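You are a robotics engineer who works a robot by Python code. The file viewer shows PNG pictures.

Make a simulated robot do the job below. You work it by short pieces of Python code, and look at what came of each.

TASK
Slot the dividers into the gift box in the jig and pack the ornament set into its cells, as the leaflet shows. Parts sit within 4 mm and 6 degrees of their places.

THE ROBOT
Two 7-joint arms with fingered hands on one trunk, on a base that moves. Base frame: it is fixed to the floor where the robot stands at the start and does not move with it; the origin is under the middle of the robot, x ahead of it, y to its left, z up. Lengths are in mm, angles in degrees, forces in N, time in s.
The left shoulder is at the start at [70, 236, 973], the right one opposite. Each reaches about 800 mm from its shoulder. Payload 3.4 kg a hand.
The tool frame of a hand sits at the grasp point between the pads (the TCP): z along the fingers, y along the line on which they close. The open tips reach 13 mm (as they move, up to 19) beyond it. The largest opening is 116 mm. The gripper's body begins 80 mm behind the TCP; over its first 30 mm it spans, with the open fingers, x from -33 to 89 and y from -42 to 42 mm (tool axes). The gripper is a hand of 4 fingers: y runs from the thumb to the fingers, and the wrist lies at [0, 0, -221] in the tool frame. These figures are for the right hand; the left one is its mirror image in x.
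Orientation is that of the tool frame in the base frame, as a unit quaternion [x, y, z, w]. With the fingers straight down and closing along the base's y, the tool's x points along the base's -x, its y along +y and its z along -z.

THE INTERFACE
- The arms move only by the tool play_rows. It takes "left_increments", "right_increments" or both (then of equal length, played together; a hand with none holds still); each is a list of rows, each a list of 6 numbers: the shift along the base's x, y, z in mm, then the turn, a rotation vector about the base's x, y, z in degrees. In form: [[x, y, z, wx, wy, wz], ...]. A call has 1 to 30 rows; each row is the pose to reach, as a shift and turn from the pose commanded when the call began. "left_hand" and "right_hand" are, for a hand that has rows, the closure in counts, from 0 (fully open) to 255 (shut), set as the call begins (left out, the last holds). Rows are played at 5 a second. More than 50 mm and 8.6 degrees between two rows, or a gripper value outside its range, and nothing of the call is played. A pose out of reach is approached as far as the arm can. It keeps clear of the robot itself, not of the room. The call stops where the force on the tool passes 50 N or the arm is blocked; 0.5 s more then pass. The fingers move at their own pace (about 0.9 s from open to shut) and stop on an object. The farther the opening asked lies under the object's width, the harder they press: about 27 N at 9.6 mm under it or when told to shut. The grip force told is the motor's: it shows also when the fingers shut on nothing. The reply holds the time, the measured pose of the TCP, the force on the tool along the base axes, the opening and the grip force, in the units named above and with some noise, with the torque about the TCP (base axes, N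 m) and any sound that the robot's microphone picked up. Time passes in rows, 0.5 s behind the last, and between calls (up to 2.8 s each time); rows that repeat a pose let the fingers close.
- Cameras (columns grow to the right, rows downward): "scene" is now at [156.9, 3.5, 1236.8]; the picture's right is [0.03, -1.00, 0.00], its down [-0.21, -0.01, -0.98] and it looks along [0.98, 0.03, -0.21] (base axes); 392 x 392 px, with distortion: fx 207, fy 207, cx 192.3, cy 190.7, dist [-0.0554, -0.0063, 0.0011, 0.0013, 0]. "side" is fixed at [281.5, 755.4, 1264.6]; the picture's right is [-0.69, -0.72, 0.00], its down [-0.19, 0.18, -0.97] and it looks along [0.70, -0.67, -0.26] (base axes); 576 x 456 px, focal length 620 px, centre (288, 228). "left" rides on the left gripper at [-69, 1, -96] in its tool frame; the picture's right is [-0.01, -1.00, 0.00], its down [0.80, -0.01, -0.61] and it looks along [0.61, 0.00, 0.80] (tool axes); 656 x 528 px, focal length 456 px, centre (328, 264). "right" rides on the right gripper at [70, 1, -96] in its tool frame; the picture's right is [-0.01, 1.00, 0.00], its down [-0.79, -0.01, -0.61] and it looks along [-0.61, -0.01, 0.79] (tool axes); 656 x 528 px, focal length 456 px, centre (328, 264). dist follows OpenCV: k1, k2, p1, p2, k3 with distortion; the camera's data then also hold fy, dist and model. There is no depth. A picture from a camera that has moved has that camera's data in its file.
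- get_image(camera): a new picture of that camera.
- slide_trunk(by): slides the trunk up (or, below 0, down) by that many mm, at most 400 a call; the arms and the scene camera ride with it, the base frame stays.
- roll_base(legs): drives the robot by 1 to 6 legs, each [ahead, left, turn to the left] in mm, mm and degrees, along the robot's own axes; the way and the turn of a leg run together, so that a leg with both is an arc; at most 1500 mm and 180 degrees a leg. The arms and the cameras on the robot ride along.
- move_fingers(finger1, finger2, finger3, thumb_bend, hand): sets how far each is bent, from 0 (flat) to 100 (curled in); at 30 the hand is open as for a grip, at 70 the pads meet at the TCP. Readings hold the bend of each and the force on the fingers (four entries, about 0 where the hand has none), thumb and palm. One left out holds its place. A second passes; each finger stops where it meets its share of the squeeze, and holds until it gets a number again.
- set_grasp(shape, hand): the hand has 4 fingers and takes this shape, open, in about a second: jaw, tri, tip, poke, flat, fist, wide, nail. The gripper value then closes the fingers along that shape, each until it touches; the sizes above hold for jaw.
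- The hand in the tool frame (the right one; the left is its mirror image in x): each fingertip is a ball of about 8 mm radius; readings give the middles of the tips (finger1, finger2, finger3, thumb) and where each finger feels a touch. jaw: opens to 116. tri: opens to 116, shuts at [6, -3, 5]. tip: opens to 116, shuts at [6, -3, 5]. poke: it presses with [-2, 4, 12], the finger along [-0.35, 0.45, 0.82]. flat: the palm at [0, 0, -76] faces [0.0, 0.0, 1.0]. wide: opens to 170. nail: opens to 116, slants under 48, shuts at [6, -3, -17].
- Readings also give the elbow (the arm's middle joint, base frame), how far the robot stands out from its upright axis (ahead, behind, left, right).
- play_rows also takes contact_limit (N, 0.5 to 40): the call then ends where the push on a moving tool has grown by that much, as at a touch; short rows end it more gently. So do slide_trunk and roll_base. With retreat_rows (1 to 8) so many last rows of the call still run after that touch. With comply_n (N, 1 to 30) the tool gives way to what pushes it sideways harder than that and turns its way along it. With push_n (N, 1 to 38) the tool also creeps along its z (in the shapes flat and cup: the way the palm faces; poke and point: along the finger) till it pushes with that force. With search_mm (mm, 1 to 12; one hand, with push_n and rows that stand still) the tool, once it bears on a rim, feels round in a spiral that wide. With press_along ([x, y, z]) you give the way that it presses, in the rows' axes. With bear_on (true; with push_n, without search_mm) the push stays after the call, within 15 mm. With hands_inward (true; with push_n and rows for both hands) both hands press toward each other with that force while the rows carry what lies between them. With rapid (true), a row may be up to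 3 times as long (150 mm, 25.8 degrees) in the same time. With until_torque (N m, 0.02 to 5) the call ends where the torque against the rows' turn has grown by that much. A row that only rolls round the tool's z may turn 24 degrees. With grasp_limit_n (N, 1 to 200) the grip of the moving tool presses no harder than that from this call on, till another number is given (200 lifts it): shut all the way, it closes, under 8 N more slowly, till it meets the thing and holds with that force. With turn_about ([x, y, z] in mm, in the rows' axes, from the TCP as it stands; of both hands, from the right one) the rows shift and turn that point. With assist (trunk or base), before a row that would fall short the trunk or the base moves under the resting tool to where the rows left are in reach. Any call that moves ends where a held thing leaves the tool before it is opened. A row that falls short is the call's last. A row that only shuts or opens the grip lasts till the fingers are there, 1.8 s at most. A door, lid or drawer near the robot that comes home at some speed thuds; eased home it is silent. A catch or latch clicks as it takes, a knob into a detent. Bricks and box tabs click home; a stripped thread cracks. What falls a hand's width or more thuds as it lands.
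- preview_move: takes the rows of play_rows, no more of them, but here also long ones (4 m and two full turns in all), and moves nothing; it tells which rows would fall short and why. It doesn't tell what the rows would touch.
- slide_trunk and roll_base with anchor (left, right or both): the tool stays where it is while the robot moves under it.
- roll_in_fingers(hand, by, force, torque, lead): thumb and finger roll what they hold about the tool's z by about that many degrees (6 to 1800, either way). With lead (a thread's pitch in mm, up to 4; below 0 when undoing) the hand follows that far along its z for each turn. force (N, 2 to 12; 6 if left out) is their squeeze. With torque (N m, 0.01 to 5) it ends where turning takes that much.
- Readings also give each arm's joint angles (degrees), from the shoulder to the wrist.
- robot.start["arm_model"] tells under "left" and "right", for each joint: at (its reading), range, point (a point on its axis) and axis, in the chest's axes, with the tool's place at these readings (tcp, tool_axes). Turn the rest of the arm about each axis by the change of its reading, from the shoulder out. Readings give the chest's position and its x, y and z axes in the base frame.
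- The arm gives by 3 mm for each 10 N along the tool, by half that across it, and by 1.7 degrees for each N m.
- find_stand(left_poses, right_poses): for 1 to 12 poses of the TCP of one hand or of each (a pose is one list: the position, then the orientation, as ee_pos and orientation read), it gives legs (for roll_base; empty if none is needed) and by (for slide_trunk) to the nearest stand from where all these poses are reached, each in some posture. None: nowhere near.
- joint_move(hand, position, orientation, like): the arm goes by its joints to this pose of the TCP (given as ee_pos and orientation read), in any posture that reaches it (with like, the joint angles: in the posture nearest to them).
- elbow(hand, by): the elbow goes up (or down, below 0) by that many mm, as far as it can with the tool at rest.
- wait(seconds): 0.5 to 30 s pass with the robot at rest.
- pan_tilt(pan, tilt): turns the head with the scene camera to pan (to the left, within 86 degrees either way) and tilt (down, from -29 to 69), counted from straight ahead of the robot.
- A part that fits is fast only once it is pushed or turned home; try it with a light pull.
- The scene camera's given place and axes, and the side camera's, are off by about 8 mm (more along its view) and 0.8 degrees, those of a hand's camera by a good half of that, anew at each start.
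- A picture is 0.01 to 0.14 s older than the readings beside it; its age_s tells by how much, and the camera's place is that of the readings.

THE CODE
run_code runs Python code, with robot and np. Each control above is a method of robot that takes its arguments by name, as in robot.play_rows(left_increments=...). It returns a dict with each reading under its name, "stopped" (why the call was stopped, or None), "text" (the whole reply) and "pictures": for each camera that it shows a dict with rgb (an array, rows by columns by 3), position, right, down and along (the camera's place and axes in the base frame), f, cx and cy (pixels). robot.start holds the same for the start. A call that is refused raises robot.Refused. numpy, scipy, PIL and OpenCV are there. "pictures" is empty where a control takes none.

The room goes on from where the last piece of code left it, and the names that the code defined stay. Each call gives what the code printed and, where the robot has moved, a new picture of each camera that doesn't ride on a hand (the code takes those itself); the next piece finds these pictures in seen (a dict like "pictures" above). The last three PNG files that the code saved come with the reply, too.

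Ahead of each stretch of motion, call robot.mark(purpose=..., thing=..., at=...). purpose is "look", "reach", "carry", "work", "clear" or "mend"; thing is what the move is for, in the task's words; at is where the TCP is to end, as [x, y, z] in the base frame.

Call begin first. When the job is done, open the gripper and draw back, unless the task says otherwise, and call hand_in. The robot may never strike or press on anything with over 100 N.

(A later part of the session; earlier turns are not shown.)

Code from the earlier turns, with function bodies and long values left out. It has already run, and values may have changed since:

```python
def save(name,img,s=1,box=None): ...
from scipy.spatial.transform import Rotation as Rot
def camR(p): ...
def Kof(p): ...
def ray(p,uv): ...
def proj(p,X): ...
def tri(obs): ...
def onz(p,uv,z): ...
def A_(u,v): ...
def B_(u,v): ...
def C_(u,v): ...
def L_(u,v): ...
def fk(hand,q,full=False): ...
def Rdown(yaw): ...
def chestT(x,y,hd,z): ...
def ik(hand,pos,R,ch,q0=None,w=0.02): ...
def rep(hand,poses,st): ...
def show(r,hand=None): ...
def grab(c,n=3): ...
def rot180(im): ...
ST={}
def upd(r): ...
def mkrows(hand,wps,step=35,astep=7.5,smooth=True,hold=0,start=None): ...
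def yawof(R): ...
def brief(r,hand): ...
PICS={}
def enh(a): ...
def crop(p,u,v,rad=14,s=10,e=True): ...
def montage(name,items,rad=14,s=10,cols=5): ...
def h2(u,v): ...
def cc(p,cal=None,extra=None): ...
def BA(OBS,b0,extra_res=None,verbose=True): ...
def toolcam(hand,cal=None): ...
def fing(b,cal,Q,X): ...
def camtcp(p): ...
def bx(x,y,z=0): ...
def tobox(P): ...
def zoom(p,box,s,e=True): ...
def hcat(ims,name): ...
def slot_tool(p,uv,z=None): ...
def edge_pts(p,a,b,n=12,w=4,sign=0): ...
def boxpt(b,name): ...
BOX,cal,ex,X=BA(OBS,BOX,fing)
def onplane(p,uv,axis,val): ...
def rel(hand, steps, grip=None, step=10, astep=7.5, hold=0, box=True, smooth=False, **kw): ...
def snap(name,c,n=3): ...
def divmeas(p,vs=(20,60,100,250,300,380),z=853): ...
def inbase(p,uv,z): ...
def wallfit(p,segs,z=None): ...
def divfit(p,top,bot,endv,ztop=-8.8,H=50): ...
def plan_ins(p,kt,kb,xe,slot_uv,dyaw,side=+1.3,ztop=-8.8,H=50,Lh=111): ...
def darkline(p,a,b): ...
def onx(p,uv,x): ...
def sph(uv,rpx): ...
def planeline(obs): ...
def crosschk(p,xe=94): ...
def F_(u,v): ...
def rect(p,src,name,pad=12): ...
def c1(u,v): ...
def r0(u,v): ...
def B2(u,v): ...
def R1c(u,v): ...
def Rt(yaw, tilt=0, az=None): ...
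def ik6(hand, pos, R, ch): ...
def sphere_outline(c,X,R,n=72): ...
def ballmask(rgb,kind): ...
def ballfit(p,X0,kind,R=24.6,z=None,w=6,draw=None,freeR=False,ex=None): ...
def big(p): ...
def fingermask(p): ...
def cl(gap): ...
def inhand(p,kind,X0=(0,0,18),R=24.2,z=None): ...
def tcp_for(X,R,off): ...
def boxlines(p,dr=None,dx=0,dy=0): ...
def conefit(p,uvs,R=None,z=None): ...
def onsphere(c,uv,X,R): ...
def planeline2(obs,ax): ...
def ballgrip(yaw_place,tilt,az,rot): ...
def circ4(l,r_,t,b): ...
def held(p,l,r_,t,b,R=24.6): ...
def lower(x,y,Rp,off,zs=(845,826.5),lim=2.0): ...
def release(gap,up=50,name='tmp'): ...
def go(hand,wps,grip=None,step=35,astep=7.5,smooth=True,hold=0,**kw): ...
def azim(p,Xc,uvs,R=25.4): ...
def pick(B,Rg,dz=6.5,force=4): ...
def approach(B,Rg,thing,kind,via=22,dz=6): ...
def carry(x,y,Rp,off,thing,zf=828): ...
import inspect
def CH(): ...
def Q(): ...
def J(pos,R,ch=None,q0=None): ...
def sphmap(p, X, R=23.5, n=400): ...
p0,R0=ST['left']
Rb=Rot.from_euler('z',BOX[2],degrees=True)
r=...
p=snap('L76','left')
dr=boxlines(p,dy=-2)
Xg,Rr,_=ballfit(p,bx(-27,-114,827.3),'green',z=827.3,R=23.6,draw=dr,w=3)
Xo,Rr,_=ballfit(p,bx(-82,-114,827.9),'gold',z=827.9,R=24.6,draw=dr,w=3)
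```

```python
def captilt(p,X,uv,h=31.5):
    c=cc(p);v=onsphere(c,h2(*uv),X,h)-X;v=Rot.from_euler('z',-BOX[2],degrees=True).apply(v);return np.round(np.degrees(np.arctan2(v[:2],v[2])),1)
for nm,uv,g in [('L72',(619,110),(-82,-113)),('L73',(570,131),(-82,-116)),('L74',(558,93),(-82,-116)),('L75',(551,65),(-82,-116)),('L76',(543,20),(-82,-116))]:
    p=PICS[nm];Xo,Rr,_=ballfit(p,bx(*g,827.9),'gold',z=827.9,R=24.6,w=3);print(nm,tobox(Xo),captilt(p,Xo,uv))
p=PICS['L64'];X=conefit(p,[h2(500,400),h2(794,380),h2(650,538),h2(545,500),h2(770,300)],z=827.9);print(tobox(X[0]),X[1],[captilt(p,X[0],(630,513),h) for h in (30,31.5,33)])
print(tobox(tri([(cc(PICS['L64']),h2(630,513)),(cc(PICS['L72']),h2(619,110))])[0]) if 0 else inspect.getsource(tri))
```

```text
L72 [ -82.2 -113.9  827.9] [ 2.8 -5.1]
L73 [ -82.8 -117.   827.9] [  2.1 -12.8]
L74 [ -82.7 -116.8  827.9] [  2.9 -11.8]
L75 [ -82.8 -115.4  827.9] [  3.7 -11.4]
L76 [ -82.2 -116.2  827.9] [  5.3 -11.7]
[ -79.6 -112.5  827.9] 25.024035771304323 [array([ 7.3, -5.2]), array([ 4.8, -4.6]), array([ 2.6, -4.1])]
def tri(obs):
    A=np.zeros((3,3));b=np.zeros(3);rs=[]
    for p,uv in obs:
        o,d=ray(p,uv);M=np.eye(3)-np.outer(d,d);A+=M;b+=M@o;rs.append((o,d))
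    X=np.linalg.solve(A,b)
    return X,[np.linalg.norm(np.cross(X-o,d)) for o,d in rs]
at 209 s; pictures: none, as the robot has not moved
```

```python
robot.mark(purpose='mend',thing='gold bauble',at=list(bx(-61.8,-113.5,864)))
r=go('left',[(bx(-35,-112.5,878),Rdown(185),12),(bx(-58,-113.5,877),Rdown(185),14),(bx(-61.8,-113.5,870),Rdown(185),7)],grip=cl(32),smooth=False)
p=snap('L77','left');print(tobox(ST['left'][0]),r['left_fingertips']);dr=boxlines(p,dy=-2)
Xo,Rr,_=ballfit(p,bx(-82,-116,827.9),'gold',z=827.9,R=24.6,draw=dr,w=3,ex=fingermask(p));print(tobox(Xo),Rr);save('a.png',dr)
```

```text
t 210.8 stop None pos [954.8, 76.0, 870.0] yaw -174.96 z [0.002, -0.004, -1.0] F [-0.2, -0.1, 0.3] M [-0.01, -0.02, 0.03] gap 32.2 gf 0.0 q [54.6, 91.6, -92.0, 138.1, -119.2, 65.2, 163.2]
    ["left joints allow a turn about the tool's z of: [330.0, -10.0]"]
[ -61.9 -113.7  870.5] [[-19.0, 23.9, 3.7], [18.5, 24.2, 4.1], [18.8, -23.4, 5.1], [-19.2, -23.9, 5.2]]
[ -82.4 -115.7  827.9] 24.6
at 211 s; pictures: scene, side, a.png
```

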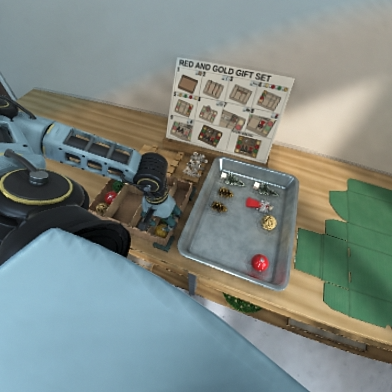

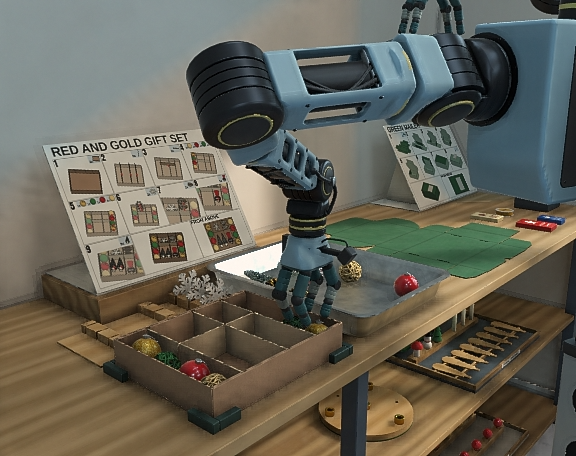

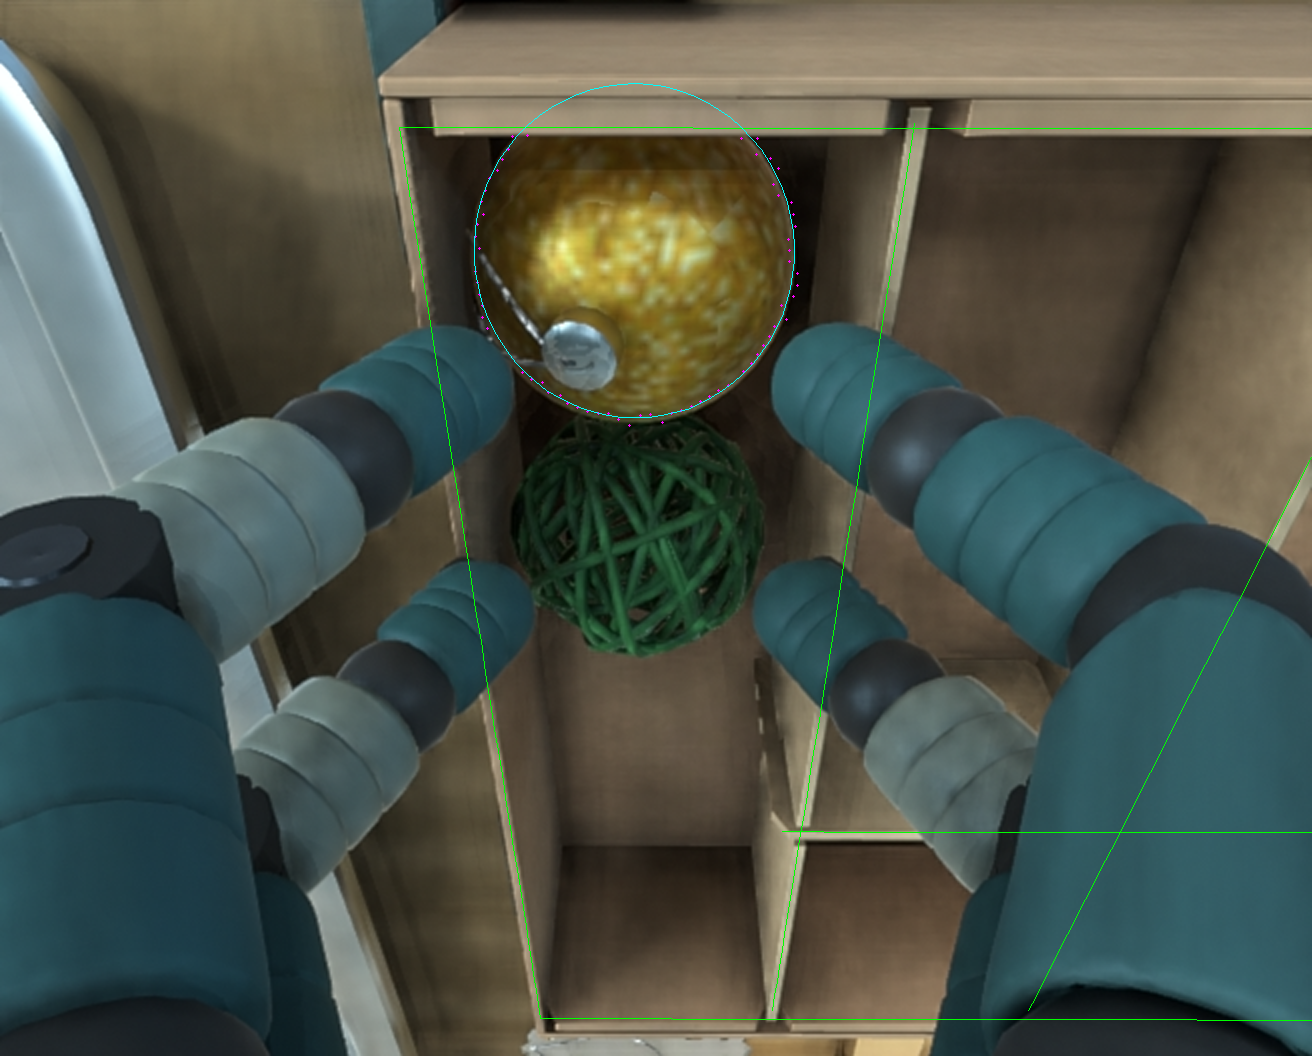

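```python
X,e=tri([(cc(PICS['L77']),h2(579,355)),(cc(PICS['L73']),h2(570,131)),(cc(PICS['L74']),h2(558,93)),(cc(PICS['L75']),h2(551,65)),(cc(PICS['L76']),h2(543,20))]);print(tobox(X),e)
print(tobox(onz(cc(PICS['L77']),h2(579,355),858.7)),captilt(p,Xo,(579,355)))
t,Re=camtcp(p);print(tobox(t+Re.apply([-19,24,4.5])),tobox(t+Re.apply([-19,-24,4.5])))
```

```text
[ -80.1 -123.   855.8] [np.float64(0.6369177538026177), np.float64(1.499567197165423), np.float64(0.6860481879892754), np.float64(1.1129543887313953), np.float64(1.1481954302188584)]
[ -81.1 -122.3  858.7] [  2.5 -12.1]
[ -80.9 -137.7  866. ] [-80.9 -89.7 866. ]
at 211 s; pictures: none, as the robot has not moved
```

```python
r=rel('left',[(0,0.3,-4.7)],step=3)
r=rel('left',[(0,0,-1),(0,0,-1.8)],grip=cl(9),grasp_limit_n=1,hold=4,step=1)
print(r['left_fingertips'],r['left_finger forces'],r['left_mean force'])
p=snap('L78','left');dr=boxlines(p,dy=-2)
Xo,Rr,_=ballfit(p,bx(-82,-113,827.9),'gold',z=827.9,R=24.6,draw=dr,w=3,ex=fingermask(p));print(tobox(Xo),Rr);save('a.png',dr)
```

```text
t 212.1 stop None pos [954.9, 75.1, 867.1] yaw -175.07 z [0.0, -0.002, -1.0] F [-0.5, 1.4, 3.8] M [-0.11, -0.02, 0.01] gap 30.8 gf 0.1 q [54.4, 91.1, -92.1, 137.6, -119.3, 65.1, 163.3]
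    ["left joints allow a turn about the tool's z of: [330.0, 0.0]"]
   box [ -61.9 -113.9  867.1]
t 214.7 stop None pos [955.8, 76.2, 863.0] yaw -174.96 z [-0.004, 0.002, -1.0] F [-1.2, 0.1, 0.7] M [0.04, 0.02, -0.01] gap 9.9 gf 0.1 q [54.0, 90.5, -92.4, 136.9, -119.9, 64.8, 163.4]
    ["left joints allow a turn about the tool's z of: [330.0, 0.0]"]
   box [ -60.9 -112.9  863. ]
[[-19.8, 12.5, 5.3], [18.5, 12.9, 4.8], [18.7, -13.0, 4.1], [-18.5, -12.9, 4.5]] [0.0, 0.0, 0.0, 0.0, 0.0, 0.0] [0.17, 0.02, 0.05]
[ -80.1 -112.1  827.9] 24.6
at 215 s; pictures: scene, side, a.png
```

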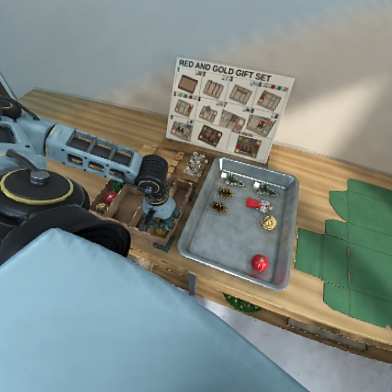

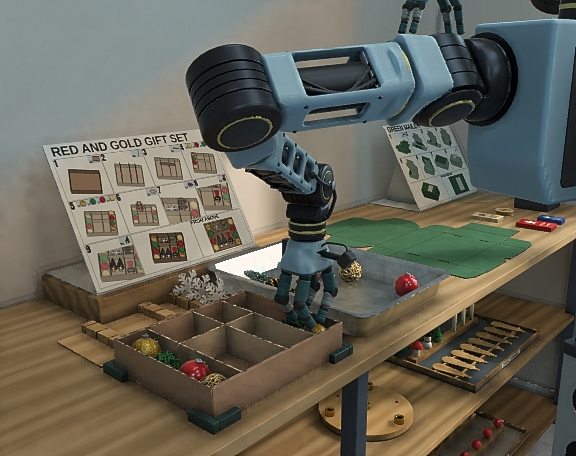

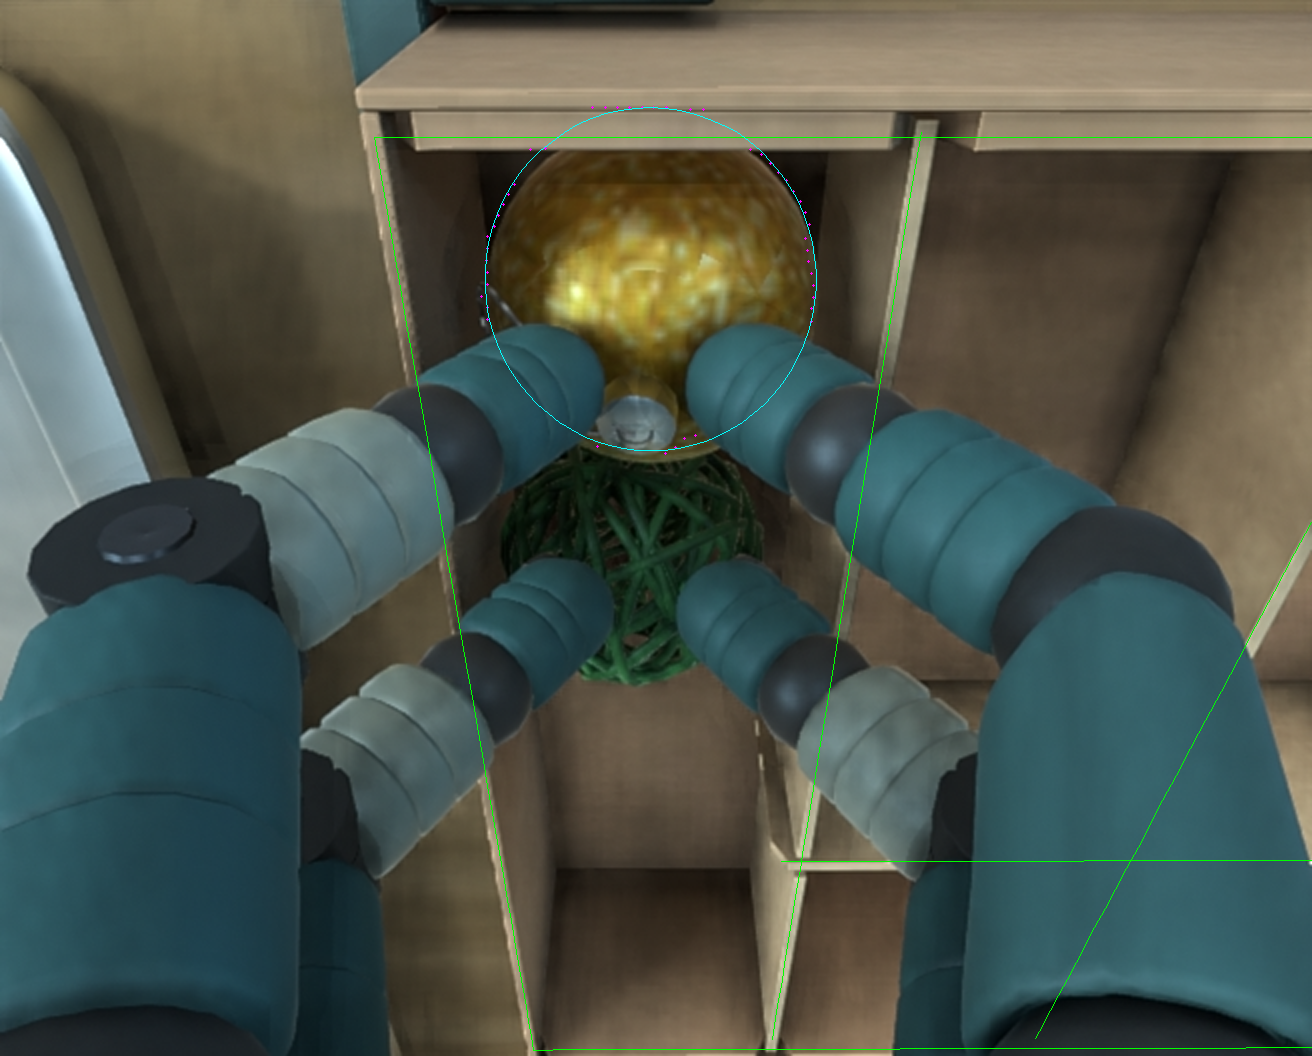

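```python
X,R_=conefit(p,[h2(488,295),h2(813,290),h2(650,463),h2(560,155),h2(745,155)],z=827.9);print(tobox(X),R_,[captilt(p,X,(636,423),h) for h in (29.5,30.5,31.5)])
p7=PICS['L77'];X7,R7=conefit(p7,[h2(475,255),h2(797,255),h2(635,422),h2(520,140),h2(750,140)],z=827.9);print(tobox(X7),R7,[captilt(p7,X7,(579,355),h) for h in (29.5,30.5,31.5)])
zoom(p,(220,50,430,260),5).save('a.png')
```

```text
[ -77.8 -112.   827.9] 24.483408847794454 [array([ 8.5, -3.8]), array([ 7. , -3.6]), array([ 5.7, -3.4])]
[ -81.6 -115.4  827.9] 24.707992737104313 [array([  3.2, -14. ]), array([  2.1, -13.3]), array([  1. , -12.7])]
at 215 s; pictures: a.png
```

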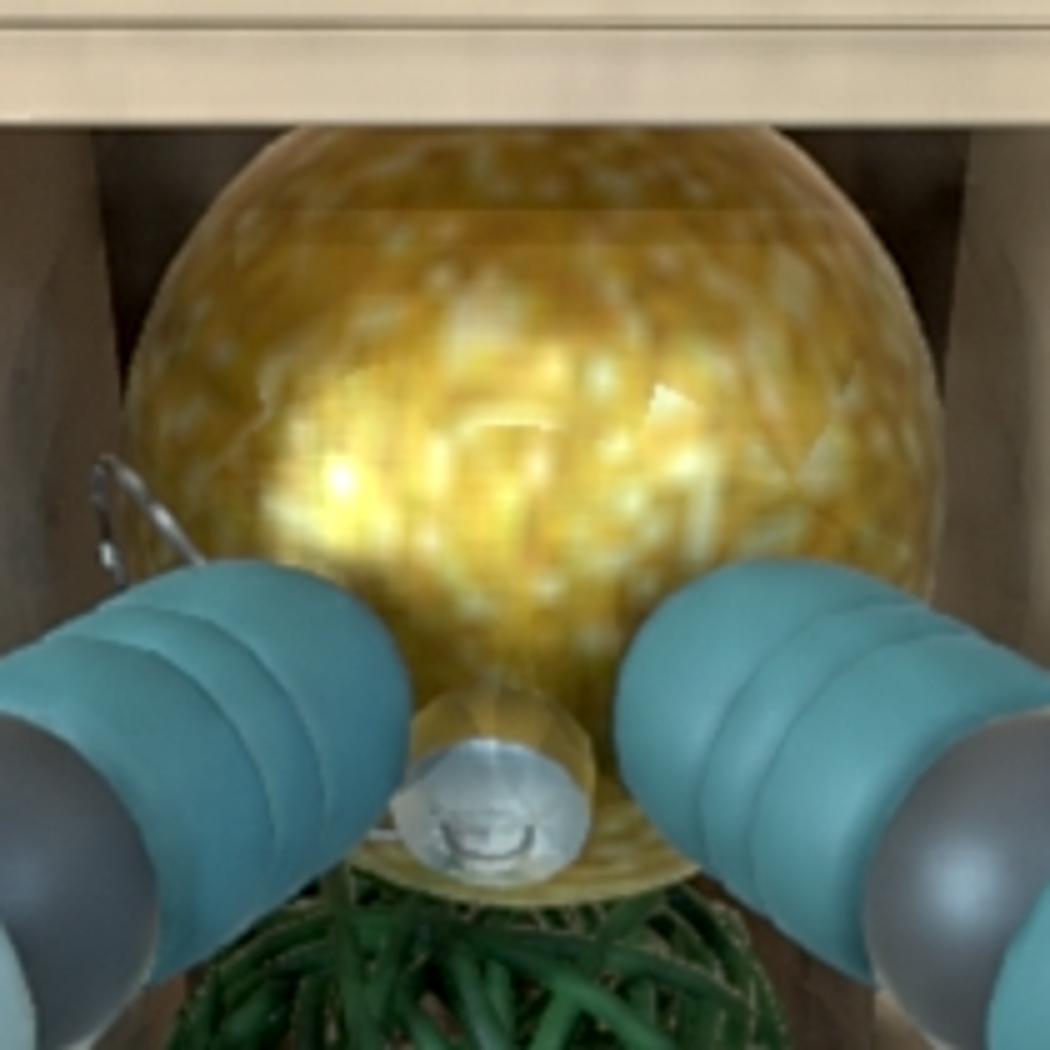

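```python
r=rel('left',[(0,0,0),(0,0,0),(5.8,-0.8,0.4)],grip=cl(16),step=3)
r=rel('left',[(0,0,0)],grip=cl(6),grasp_limit_n=1,hold=2)
print(r['left_fingertips'],r['left_finger forces'],r['left_mean force'])
p=snap('L79','left');dr=boxlines(p,dy=-2);save('a.png',dr[:800,300:1000],1.4)
```

```text
t 215.5 stop None pos [958.8, 76.7, 863.4] yaw -174.96 z [-0.004, 0.002, -1.0] F [-0.5, 0.1, -0.2] M [-0.03, 0.03, 0.01] gap 15.8 gf 0.1 q [54.2, 90.1, -92.0, 136.3, -119.3, 65.1, 163.0]
    ["left joints allow a turn about the tool's z of: [330.0, -10.0]"]
   box [ -57.8 -112.6  863.4]
t 216.5 stop None pos [958.8, 76.8, 863.7] yaw -174.96 z [-0.004, 0.002, -1.0] F [-0.6, 1.6, 0.9] M [-0.01, 0.0, 0.01] gap 6.8 gf 1.5 q [54.2, 90.1, -92.0, 136.3, -119.2, 65.1, 162.9]
    ["left joints allow a turn about the tool's z of: [330.0, -10.0]"]
   box [ -57.8 -112.5  863.7]
[[-18.7, 11.4, 3.8], [18.9, 9.7, 3.8], [19.4, -11.8, 4.2], [-19.1, -11.7, 5.0]] [0.3, 0.1, 0.1, 0.1, 1.1, 0.0] [-0.22, 0.16, 0.39]
at 217 s; pictures: scene, side, a.png
```

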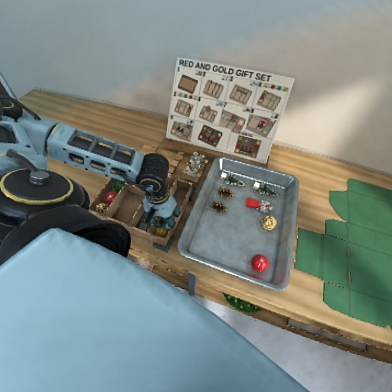

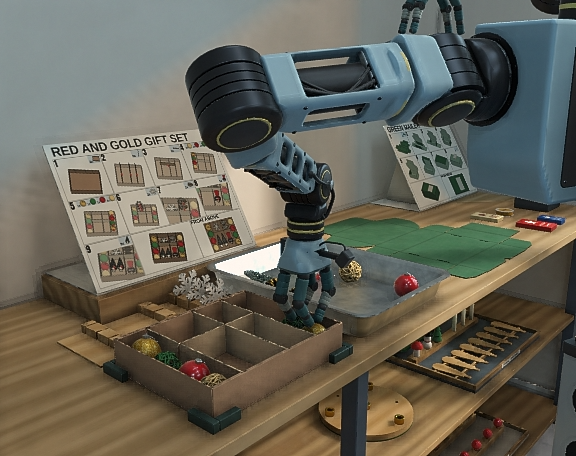

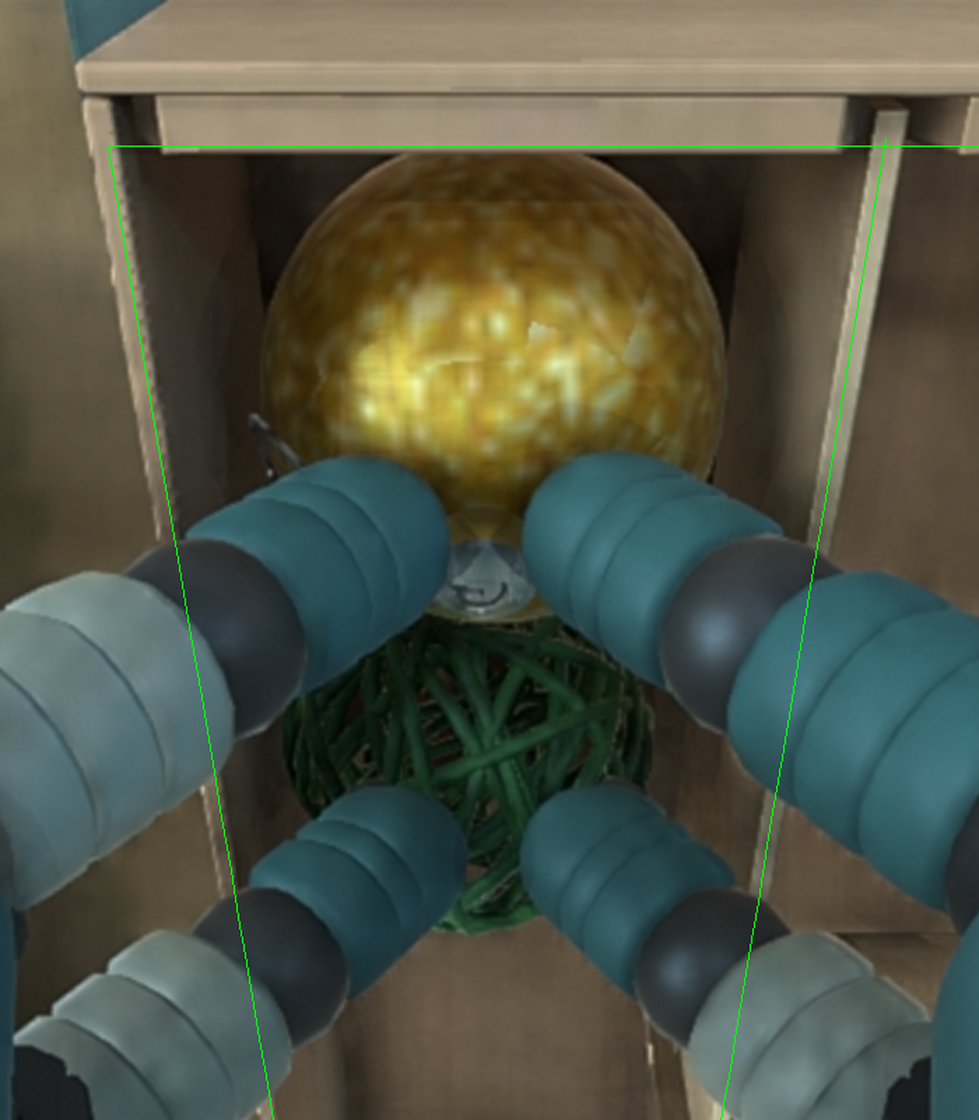

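```python
cv=lambda u,v:h2(300+u/1.4,v/1.4)
X,R_=conefit(p,[cv(260,380),cv(727,375),cv(492,622),cv(410,153),cv(578,153)],z=827.9);tl=captilt(p,X,(645,413),30.5);print(tobox(X),R_,tl)
d=-np.radians(tl[0]-1.5)*(24.6+29);print(d)
r=rel('left',[(d-0.8,0,0)],step=1.5,hold=2)
print(r['left_fingertips'],r['left_finger forces'],r['left_mean force'])
p=snap('L80','left');dr=boxlines(p,dy=-2);save('a.png',dr[:800,300:1000],1.4)
```

```text
[ -77.9 -112.6  827.9] 24.68679316086722 [11.3 -1.9]
-9.167865494875816
t 218.4 stop None pos [948.6, 75.9, 863.4] yaw -174.96 z [-0.004, 0.002, -1.0] F [0.6, 0.6, 1.3] M [0.03, 0.04, -0.02] gap 6.1 gf 0.3 q [53.5, 90.9, -92.5, 138.0, -120.6, 64.9, 164.2]
    ["left joints allow a turn about the tool's z of: [330.0, 0.0]"]
   box [ -68.1 -112.5  863.4]
[[-18.4, 10.3, 3.8], [18.9, 9.7, 3.8], [18.5, -11.2, 3.4], [-17.9, -10.2, 4.8]] [0.1, 0.1, 0.0, 0.0, 1.9, 0.0] [-0.41, 0.65, 1.12]
at 218 s; pictures: scene, side, a.png
```

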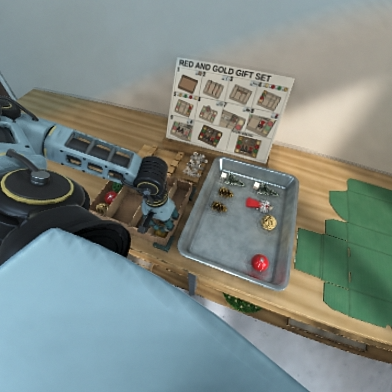

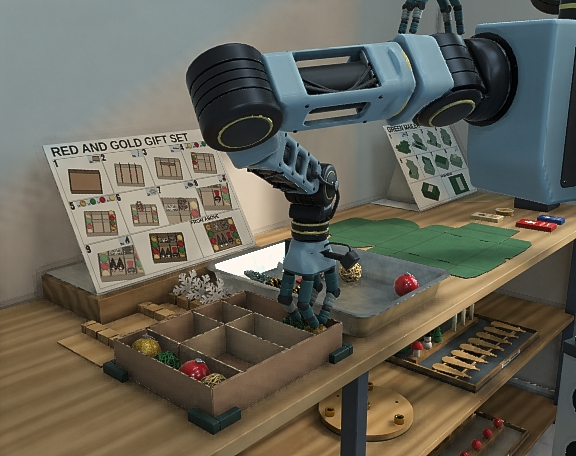

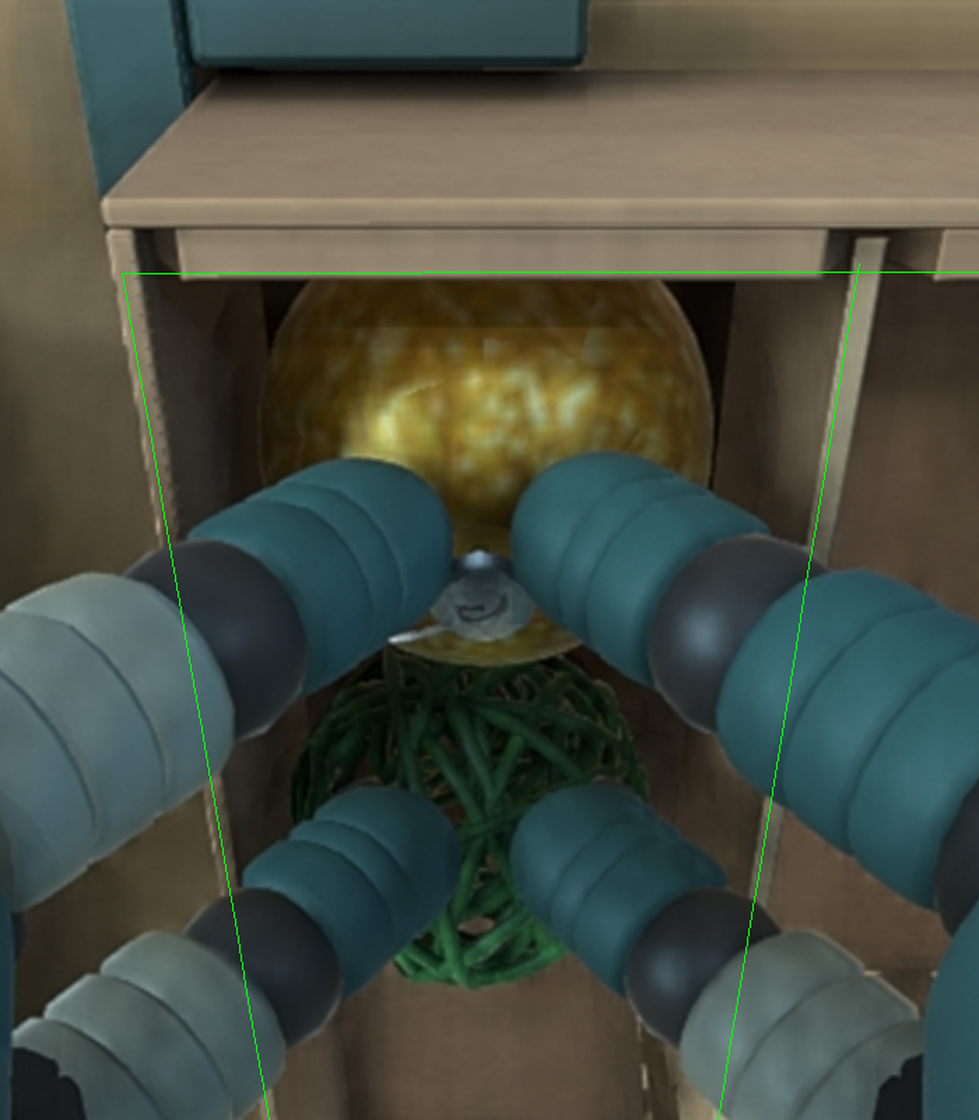

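```python
X,R_=conefit(p,[cv(257,430),cv(714,425),cv(485,667),cv(303,283),cv(665,283)],z=827.9);print(tobox(X),R_,[captilt(p,X,(300+481/1.4,602/1.4),h) for h in (29.5,30.5,31.5)])
```

```text
[ -81.8 -113.   827.9] 24.857739422156513 [array([ 6.3, -0.6]), array([ 4.9, -0.5]), array([ 3.6, -0.5])]
at 218 s; pictures: none, as the robot has not moved
```

```python
robot.mark(purpose='clear',thing='gold bauble',at=list(ST['left'][0]+[0,0,16]))
r=rel('left',[(-1,0,0.3)],step=1)
p0,R0=ST['left']
r=go('left',[(p0+[0,0,1],R0,.5),(p0+[0,0,5],R0,4),(p0+[10,1,18],R0,10)],grip=cl(20),smooth=False)
p=snap('L81','left');dr=boxlines(p,dy=-2);save('a.png',dr[:800,300:1000],1.4)
```

```text
t 218.9 stop None pos [949.6, 74.7, 863.5] yaw -174.96 z [-0.004, 0.002, -1.0] F [0.3, 1.0, 2.4] M [0.03, 0.02, 0.03] gap 6.1 gf 0.7 q [53.4, 90.9, -92.5, 138.0, -120.7, 64.9, 164.3]
    ["left joints allow a turn about the tool's z of: [330.0, 0.0]"]
   box [ -67.2 -113.8  863.5]
t 221.2 stop None pos [957.6, 75.4, 883.1] yaw -174.96 z [-0.004, 0.002, -1.0] F [0.0, -0.3, -0.2] M [-0.02, -0.03, 0.04] gap 20.2 gf 0.1 q [55.4, 92.2, -89.8, 138.9, -116.5, 67.4, 162.3]
    ["left joints allow a turn about the tool's z of: [330.0, -10.0]"]
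at 221 s; pictures: scene, side, a.png
```

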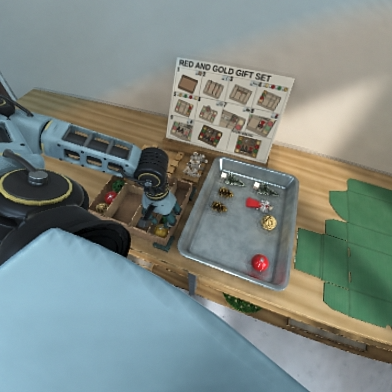

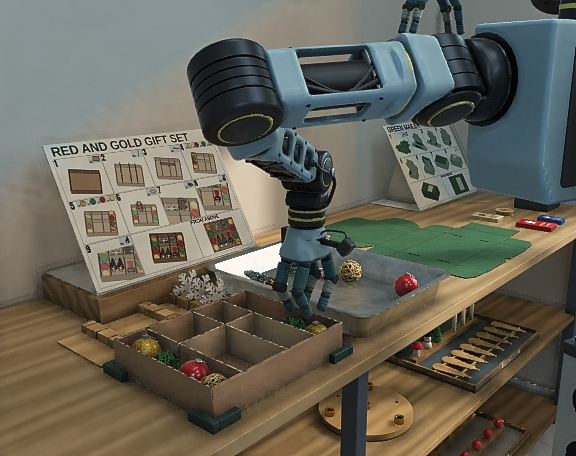

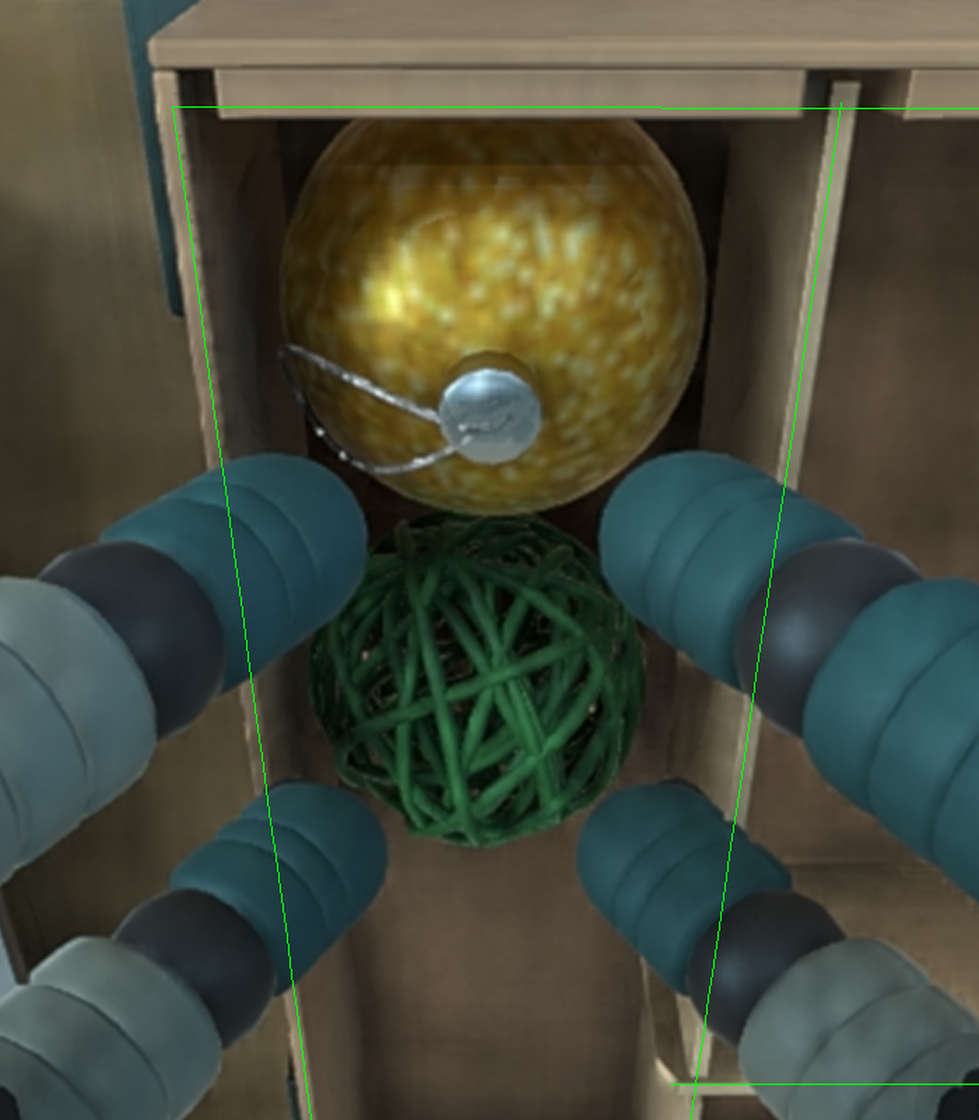

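```python
X,R_=conefit(p,[cv(280,300),cv(706,300),cv(493,515),cv(355,120),cv(632,120)],z=827.9);print(tobox(X),R_,[captilt(p,X,(300+490/1.4,416/1.4),h) for h in (29.5,30.5,31.5)])
Xg,Rr,_=ballfit(p,bx(-28,-115,827.3),'green',z=827.3,R=23.6,w=3);print(tobox(Xg))
print(azim(p,X,[cv(283,370),cv(370,390),cv(370,470)]))
```

```text
[ -82.  -113.5  827.9] 24.78928746218068 [array([ 3.6, -0.5]), array([ 2.7, -0.5]), array([ 1.9, -0.5])]
[ -28.1 -115.8  827.3]
az [288.4 284.7 320. ] z [ 6.4 21.7 15.7]
[288.4 284.7 320. ]
at 221 s; pictures: none, as the robot has not moved
```

```python
B=np.array([973.9,-231.5,828.3]);Rg=Rdown(92)
p,Xg=approach(B,Rg,'red bauble','red');save('a.png',big(p))
```

```text
t 225.1 stop None pos [973.7, -232.7, 883.9] yaw 92.11 z [-0.001, -0.001, -1.0] F [0.3, 0.6, 1.1] M [0.03, 0.01, 0.02] gap 42.8 gf 0.1 q [67.7, 23.0, -92.8, 106.1, -113.1, 84.7, 101.7]
    ["left joints allow a turn about the tool's z of: [270.0, -100.0]"]
[ 975.6 -233.3  828.3] 24.38812306819045
at 225 s; pictures: scene, side, a.png
```

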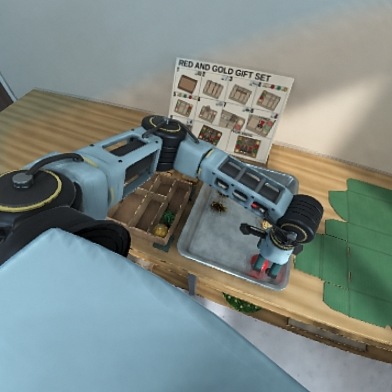

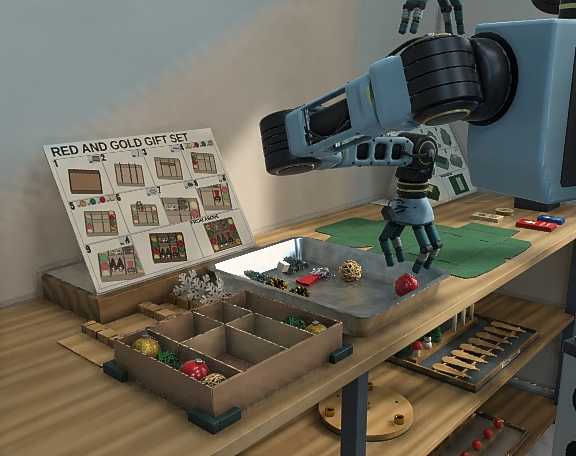

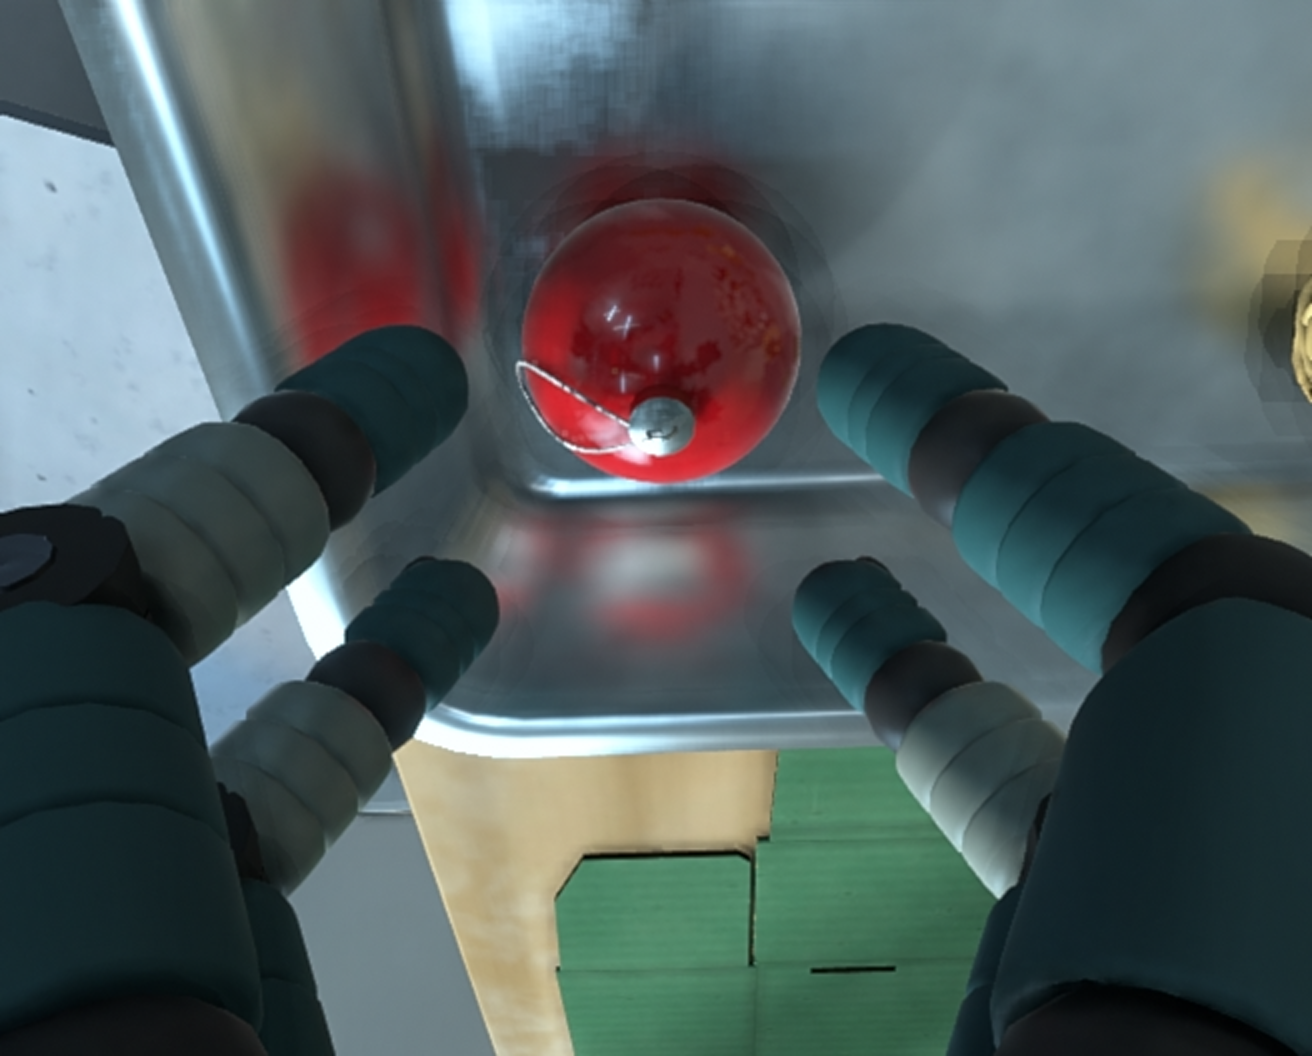

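```python
X,R_=conefit(p,[h2(523,340),h2(801,340),h2(662,198),h2(662,483)],R=24.7);print(X,R_)
X,R_=conefit(p,[h2(523,340),h2(801,340),h2(662,198),h2(662,483)],z=828.3);print(X,R_,tobox(X),captilt(p,X,(661,426),30.5))
azim(p,X,[h2(519,366),h2(575,392),h2(550,376),h2(570,449),h2(540,422),h2(524,392)])
print(tobox(onz(cc(p),h2(240,330),856)),tobox(onz(cc(p),h2(130,30),856)))
p1=PICS['L81'];X1,_=conefit(p1,[cv(280,300),cv(706,300),cv(493,515),cv(355,120),cv(632,120)],z=827.9)
azim(p1,X1,[cv(285,350),cv(370,388),cv(330,368),cv(375,470),cv(320,432),cv(298,395)])
```

```text
[ 975.9 -232.3  829.2] 24.7
[ 975.9 -232.8  828.3] 24.844749478924545 [ -67.9 -422.4  828.3] [-0.4  2.1]
az [185.9 174.6 173.5 220.6 207.9 195.2] z [ 5.1 21.1 17.3 14.8  9.4  7.1]
[-128.8 -403.6  856. ] [-129.3 -364.8  856. ]
az [281.3 283.7 278.6 320.5 306.6 295.5] z [ 8.7 21.8 18.4 16.6  8.4  7.1]
at 225 s; pictures: none, as the robot has not moved
```

```python
B=np.array([975.9,-232.6,828.4])
r=pick(B,Rg,dz=7.5,force=4)
p=snap('L82','left');save('a.png',big(p)[200:800,300:1000])
```

```text
t 226.5 stop None pos [978.9, -229.3, 834.7] yaw 91.62 z [-0.003, -0.0, -1.0] F [0.1, -1.0, 0.0] M [0.0, -0.02, -0.02] gap 42.8 gf 0.1 q [63.8, 21.9, -95.9, 100.2, -117.1, 79.5, 98.7]
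    ["left joints allow a turn about the tool's z of: [270.0, -100.0]"]
t 227.4 stop None pos [978.8, -229.4, 834.7] yaw 91.62 z [-0.004, -0.001, -1.0] F [-0.7, -0.1, -0.1] M [0.02, 0.01, -0.04] gap 34.0 gf 3.9 q [63.8, 22.0, -95.9, 100.2, -117.2, 79.5, 98.8]
    ["left joints allow a turn about the tool's z of: [270.0, -100.0]"]
   box [ -64.8 -419.3  834.7]
[[-18.2, 24.5, 5.0], [19.4, 25.1, 5.5], [18.6, -25.1, 3.6], [-18.5, -23.8, 3.8]] [3.2, 3.2, 3.1, 0.0, 3.2, 0.0]
at 227 s; pictures: scene, side, a.png
```

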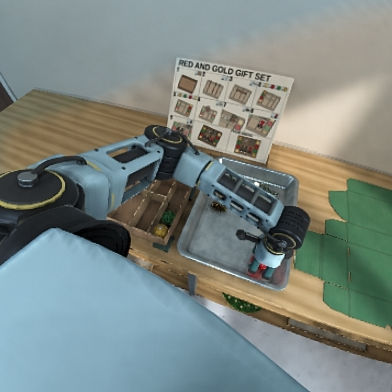

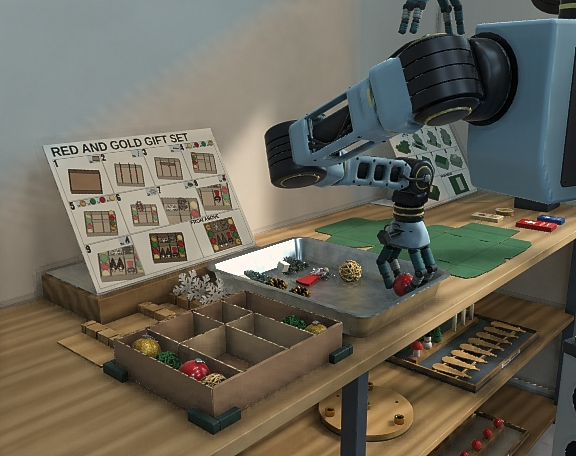

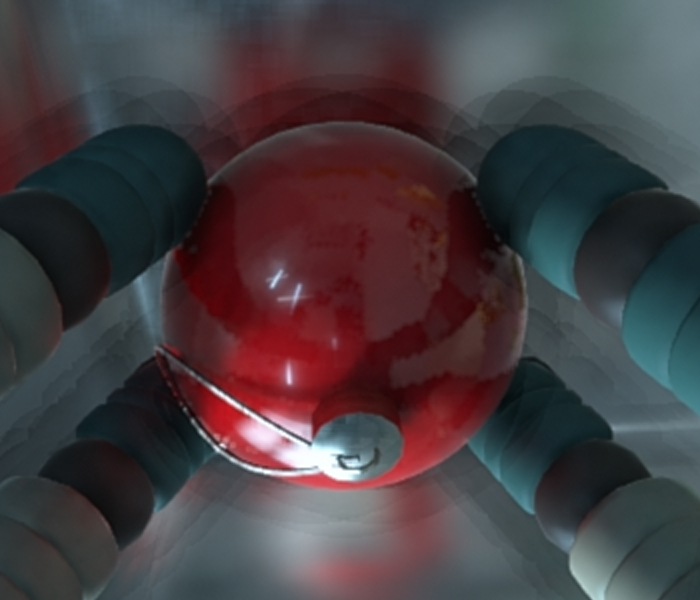

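```python
o,X=held(p,*[(v-0.5)/2 for v in (460,826,322,689)],R=24.8);print(o,X)
t,Re=camtcp(p)
for h in (29.5,30.5,31.5):
    v=onsphere(cc(p),h2(657,646),X,h)-X;vt=Re.inv().apply(v)/h;print(h,vt,np.degrees(np.arcsin(vt[:2])))
# same for the gold as it was held
p1=PICS['L62'];o1,X1=held(p1,*[(v-0.5)/2 for v in (457,818,321,684)],R=24.8);v=onsphere(cc(p1),h2(619,671),X1,30.5)-X1;print(o1,np.degrees(np.arcsin(camtcp(p1)[1].inv().apply(v)[:2]/30.5)))
```

```text
[0.9 0.3 6. ] [ 978.1 -231.1  828.5]
29.5 [-0.1 -0.1 -1. ] [-3.8 -3.6]
30.5 [-0.1 -0.1 -1. ] [-5.4 -3.5]
31.5 [-0.1 -0.1 -1. ] [-6.9 -3.4]
[1.5 1.  7.5] [3.6 3.2]
at 227 s; pictures: none, as the robot has not moved
```

```python
vt=np.array([-np.sin(np.radians(5.0)),-np.sin(np.radians(3.2)),0]);vt[2]=-np.sqrt(1-vt@vt)
R0_=Rdown(181);v=R0_.apply(vt);ax=np.cross(v,[0,0,1]);Rp=Rot.from_rotvec(ax/np.linalg.norm(ax)*np.arcsin(np.linalg.norm(ax)))*R0_
print(Rp.apply(vt));off=np.array([0.7,0.3,6.0])
p=carry(27.3,-114.0,Rp,off,'red bauble',zf=866)
save('a.png',boxlines(p,dy=-2))
```

```text
[-0.  0.  1.]
t 231.5 stop None pos [1045.8, 83.8, 891.8] yaw -178.70 z [-0.09, 0.057, -0.994] F [0.3, -0.3, 0.3] M [0.01, -0.01, 0.03] gap 34.0 gf 3.8 q [59.4, 79.5, -82.1, 117.9, -103.4, 78.6, 146.0]
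    ["left joints allow a turn about the tool's z of: [310.0, -20.0]"]
[[-18.2, 24.5, 5.0], [19.4, 25.1, 5.5], [18.6, -25.1, 3.6], [-18.5, -23.8, 3.8]] [3.6, 3.7, 3.5, 0.1, 3.7, 0.0] ball [  29.6 -113.3  885.7]
at 231 s; pictures: scene, side, a.png
```

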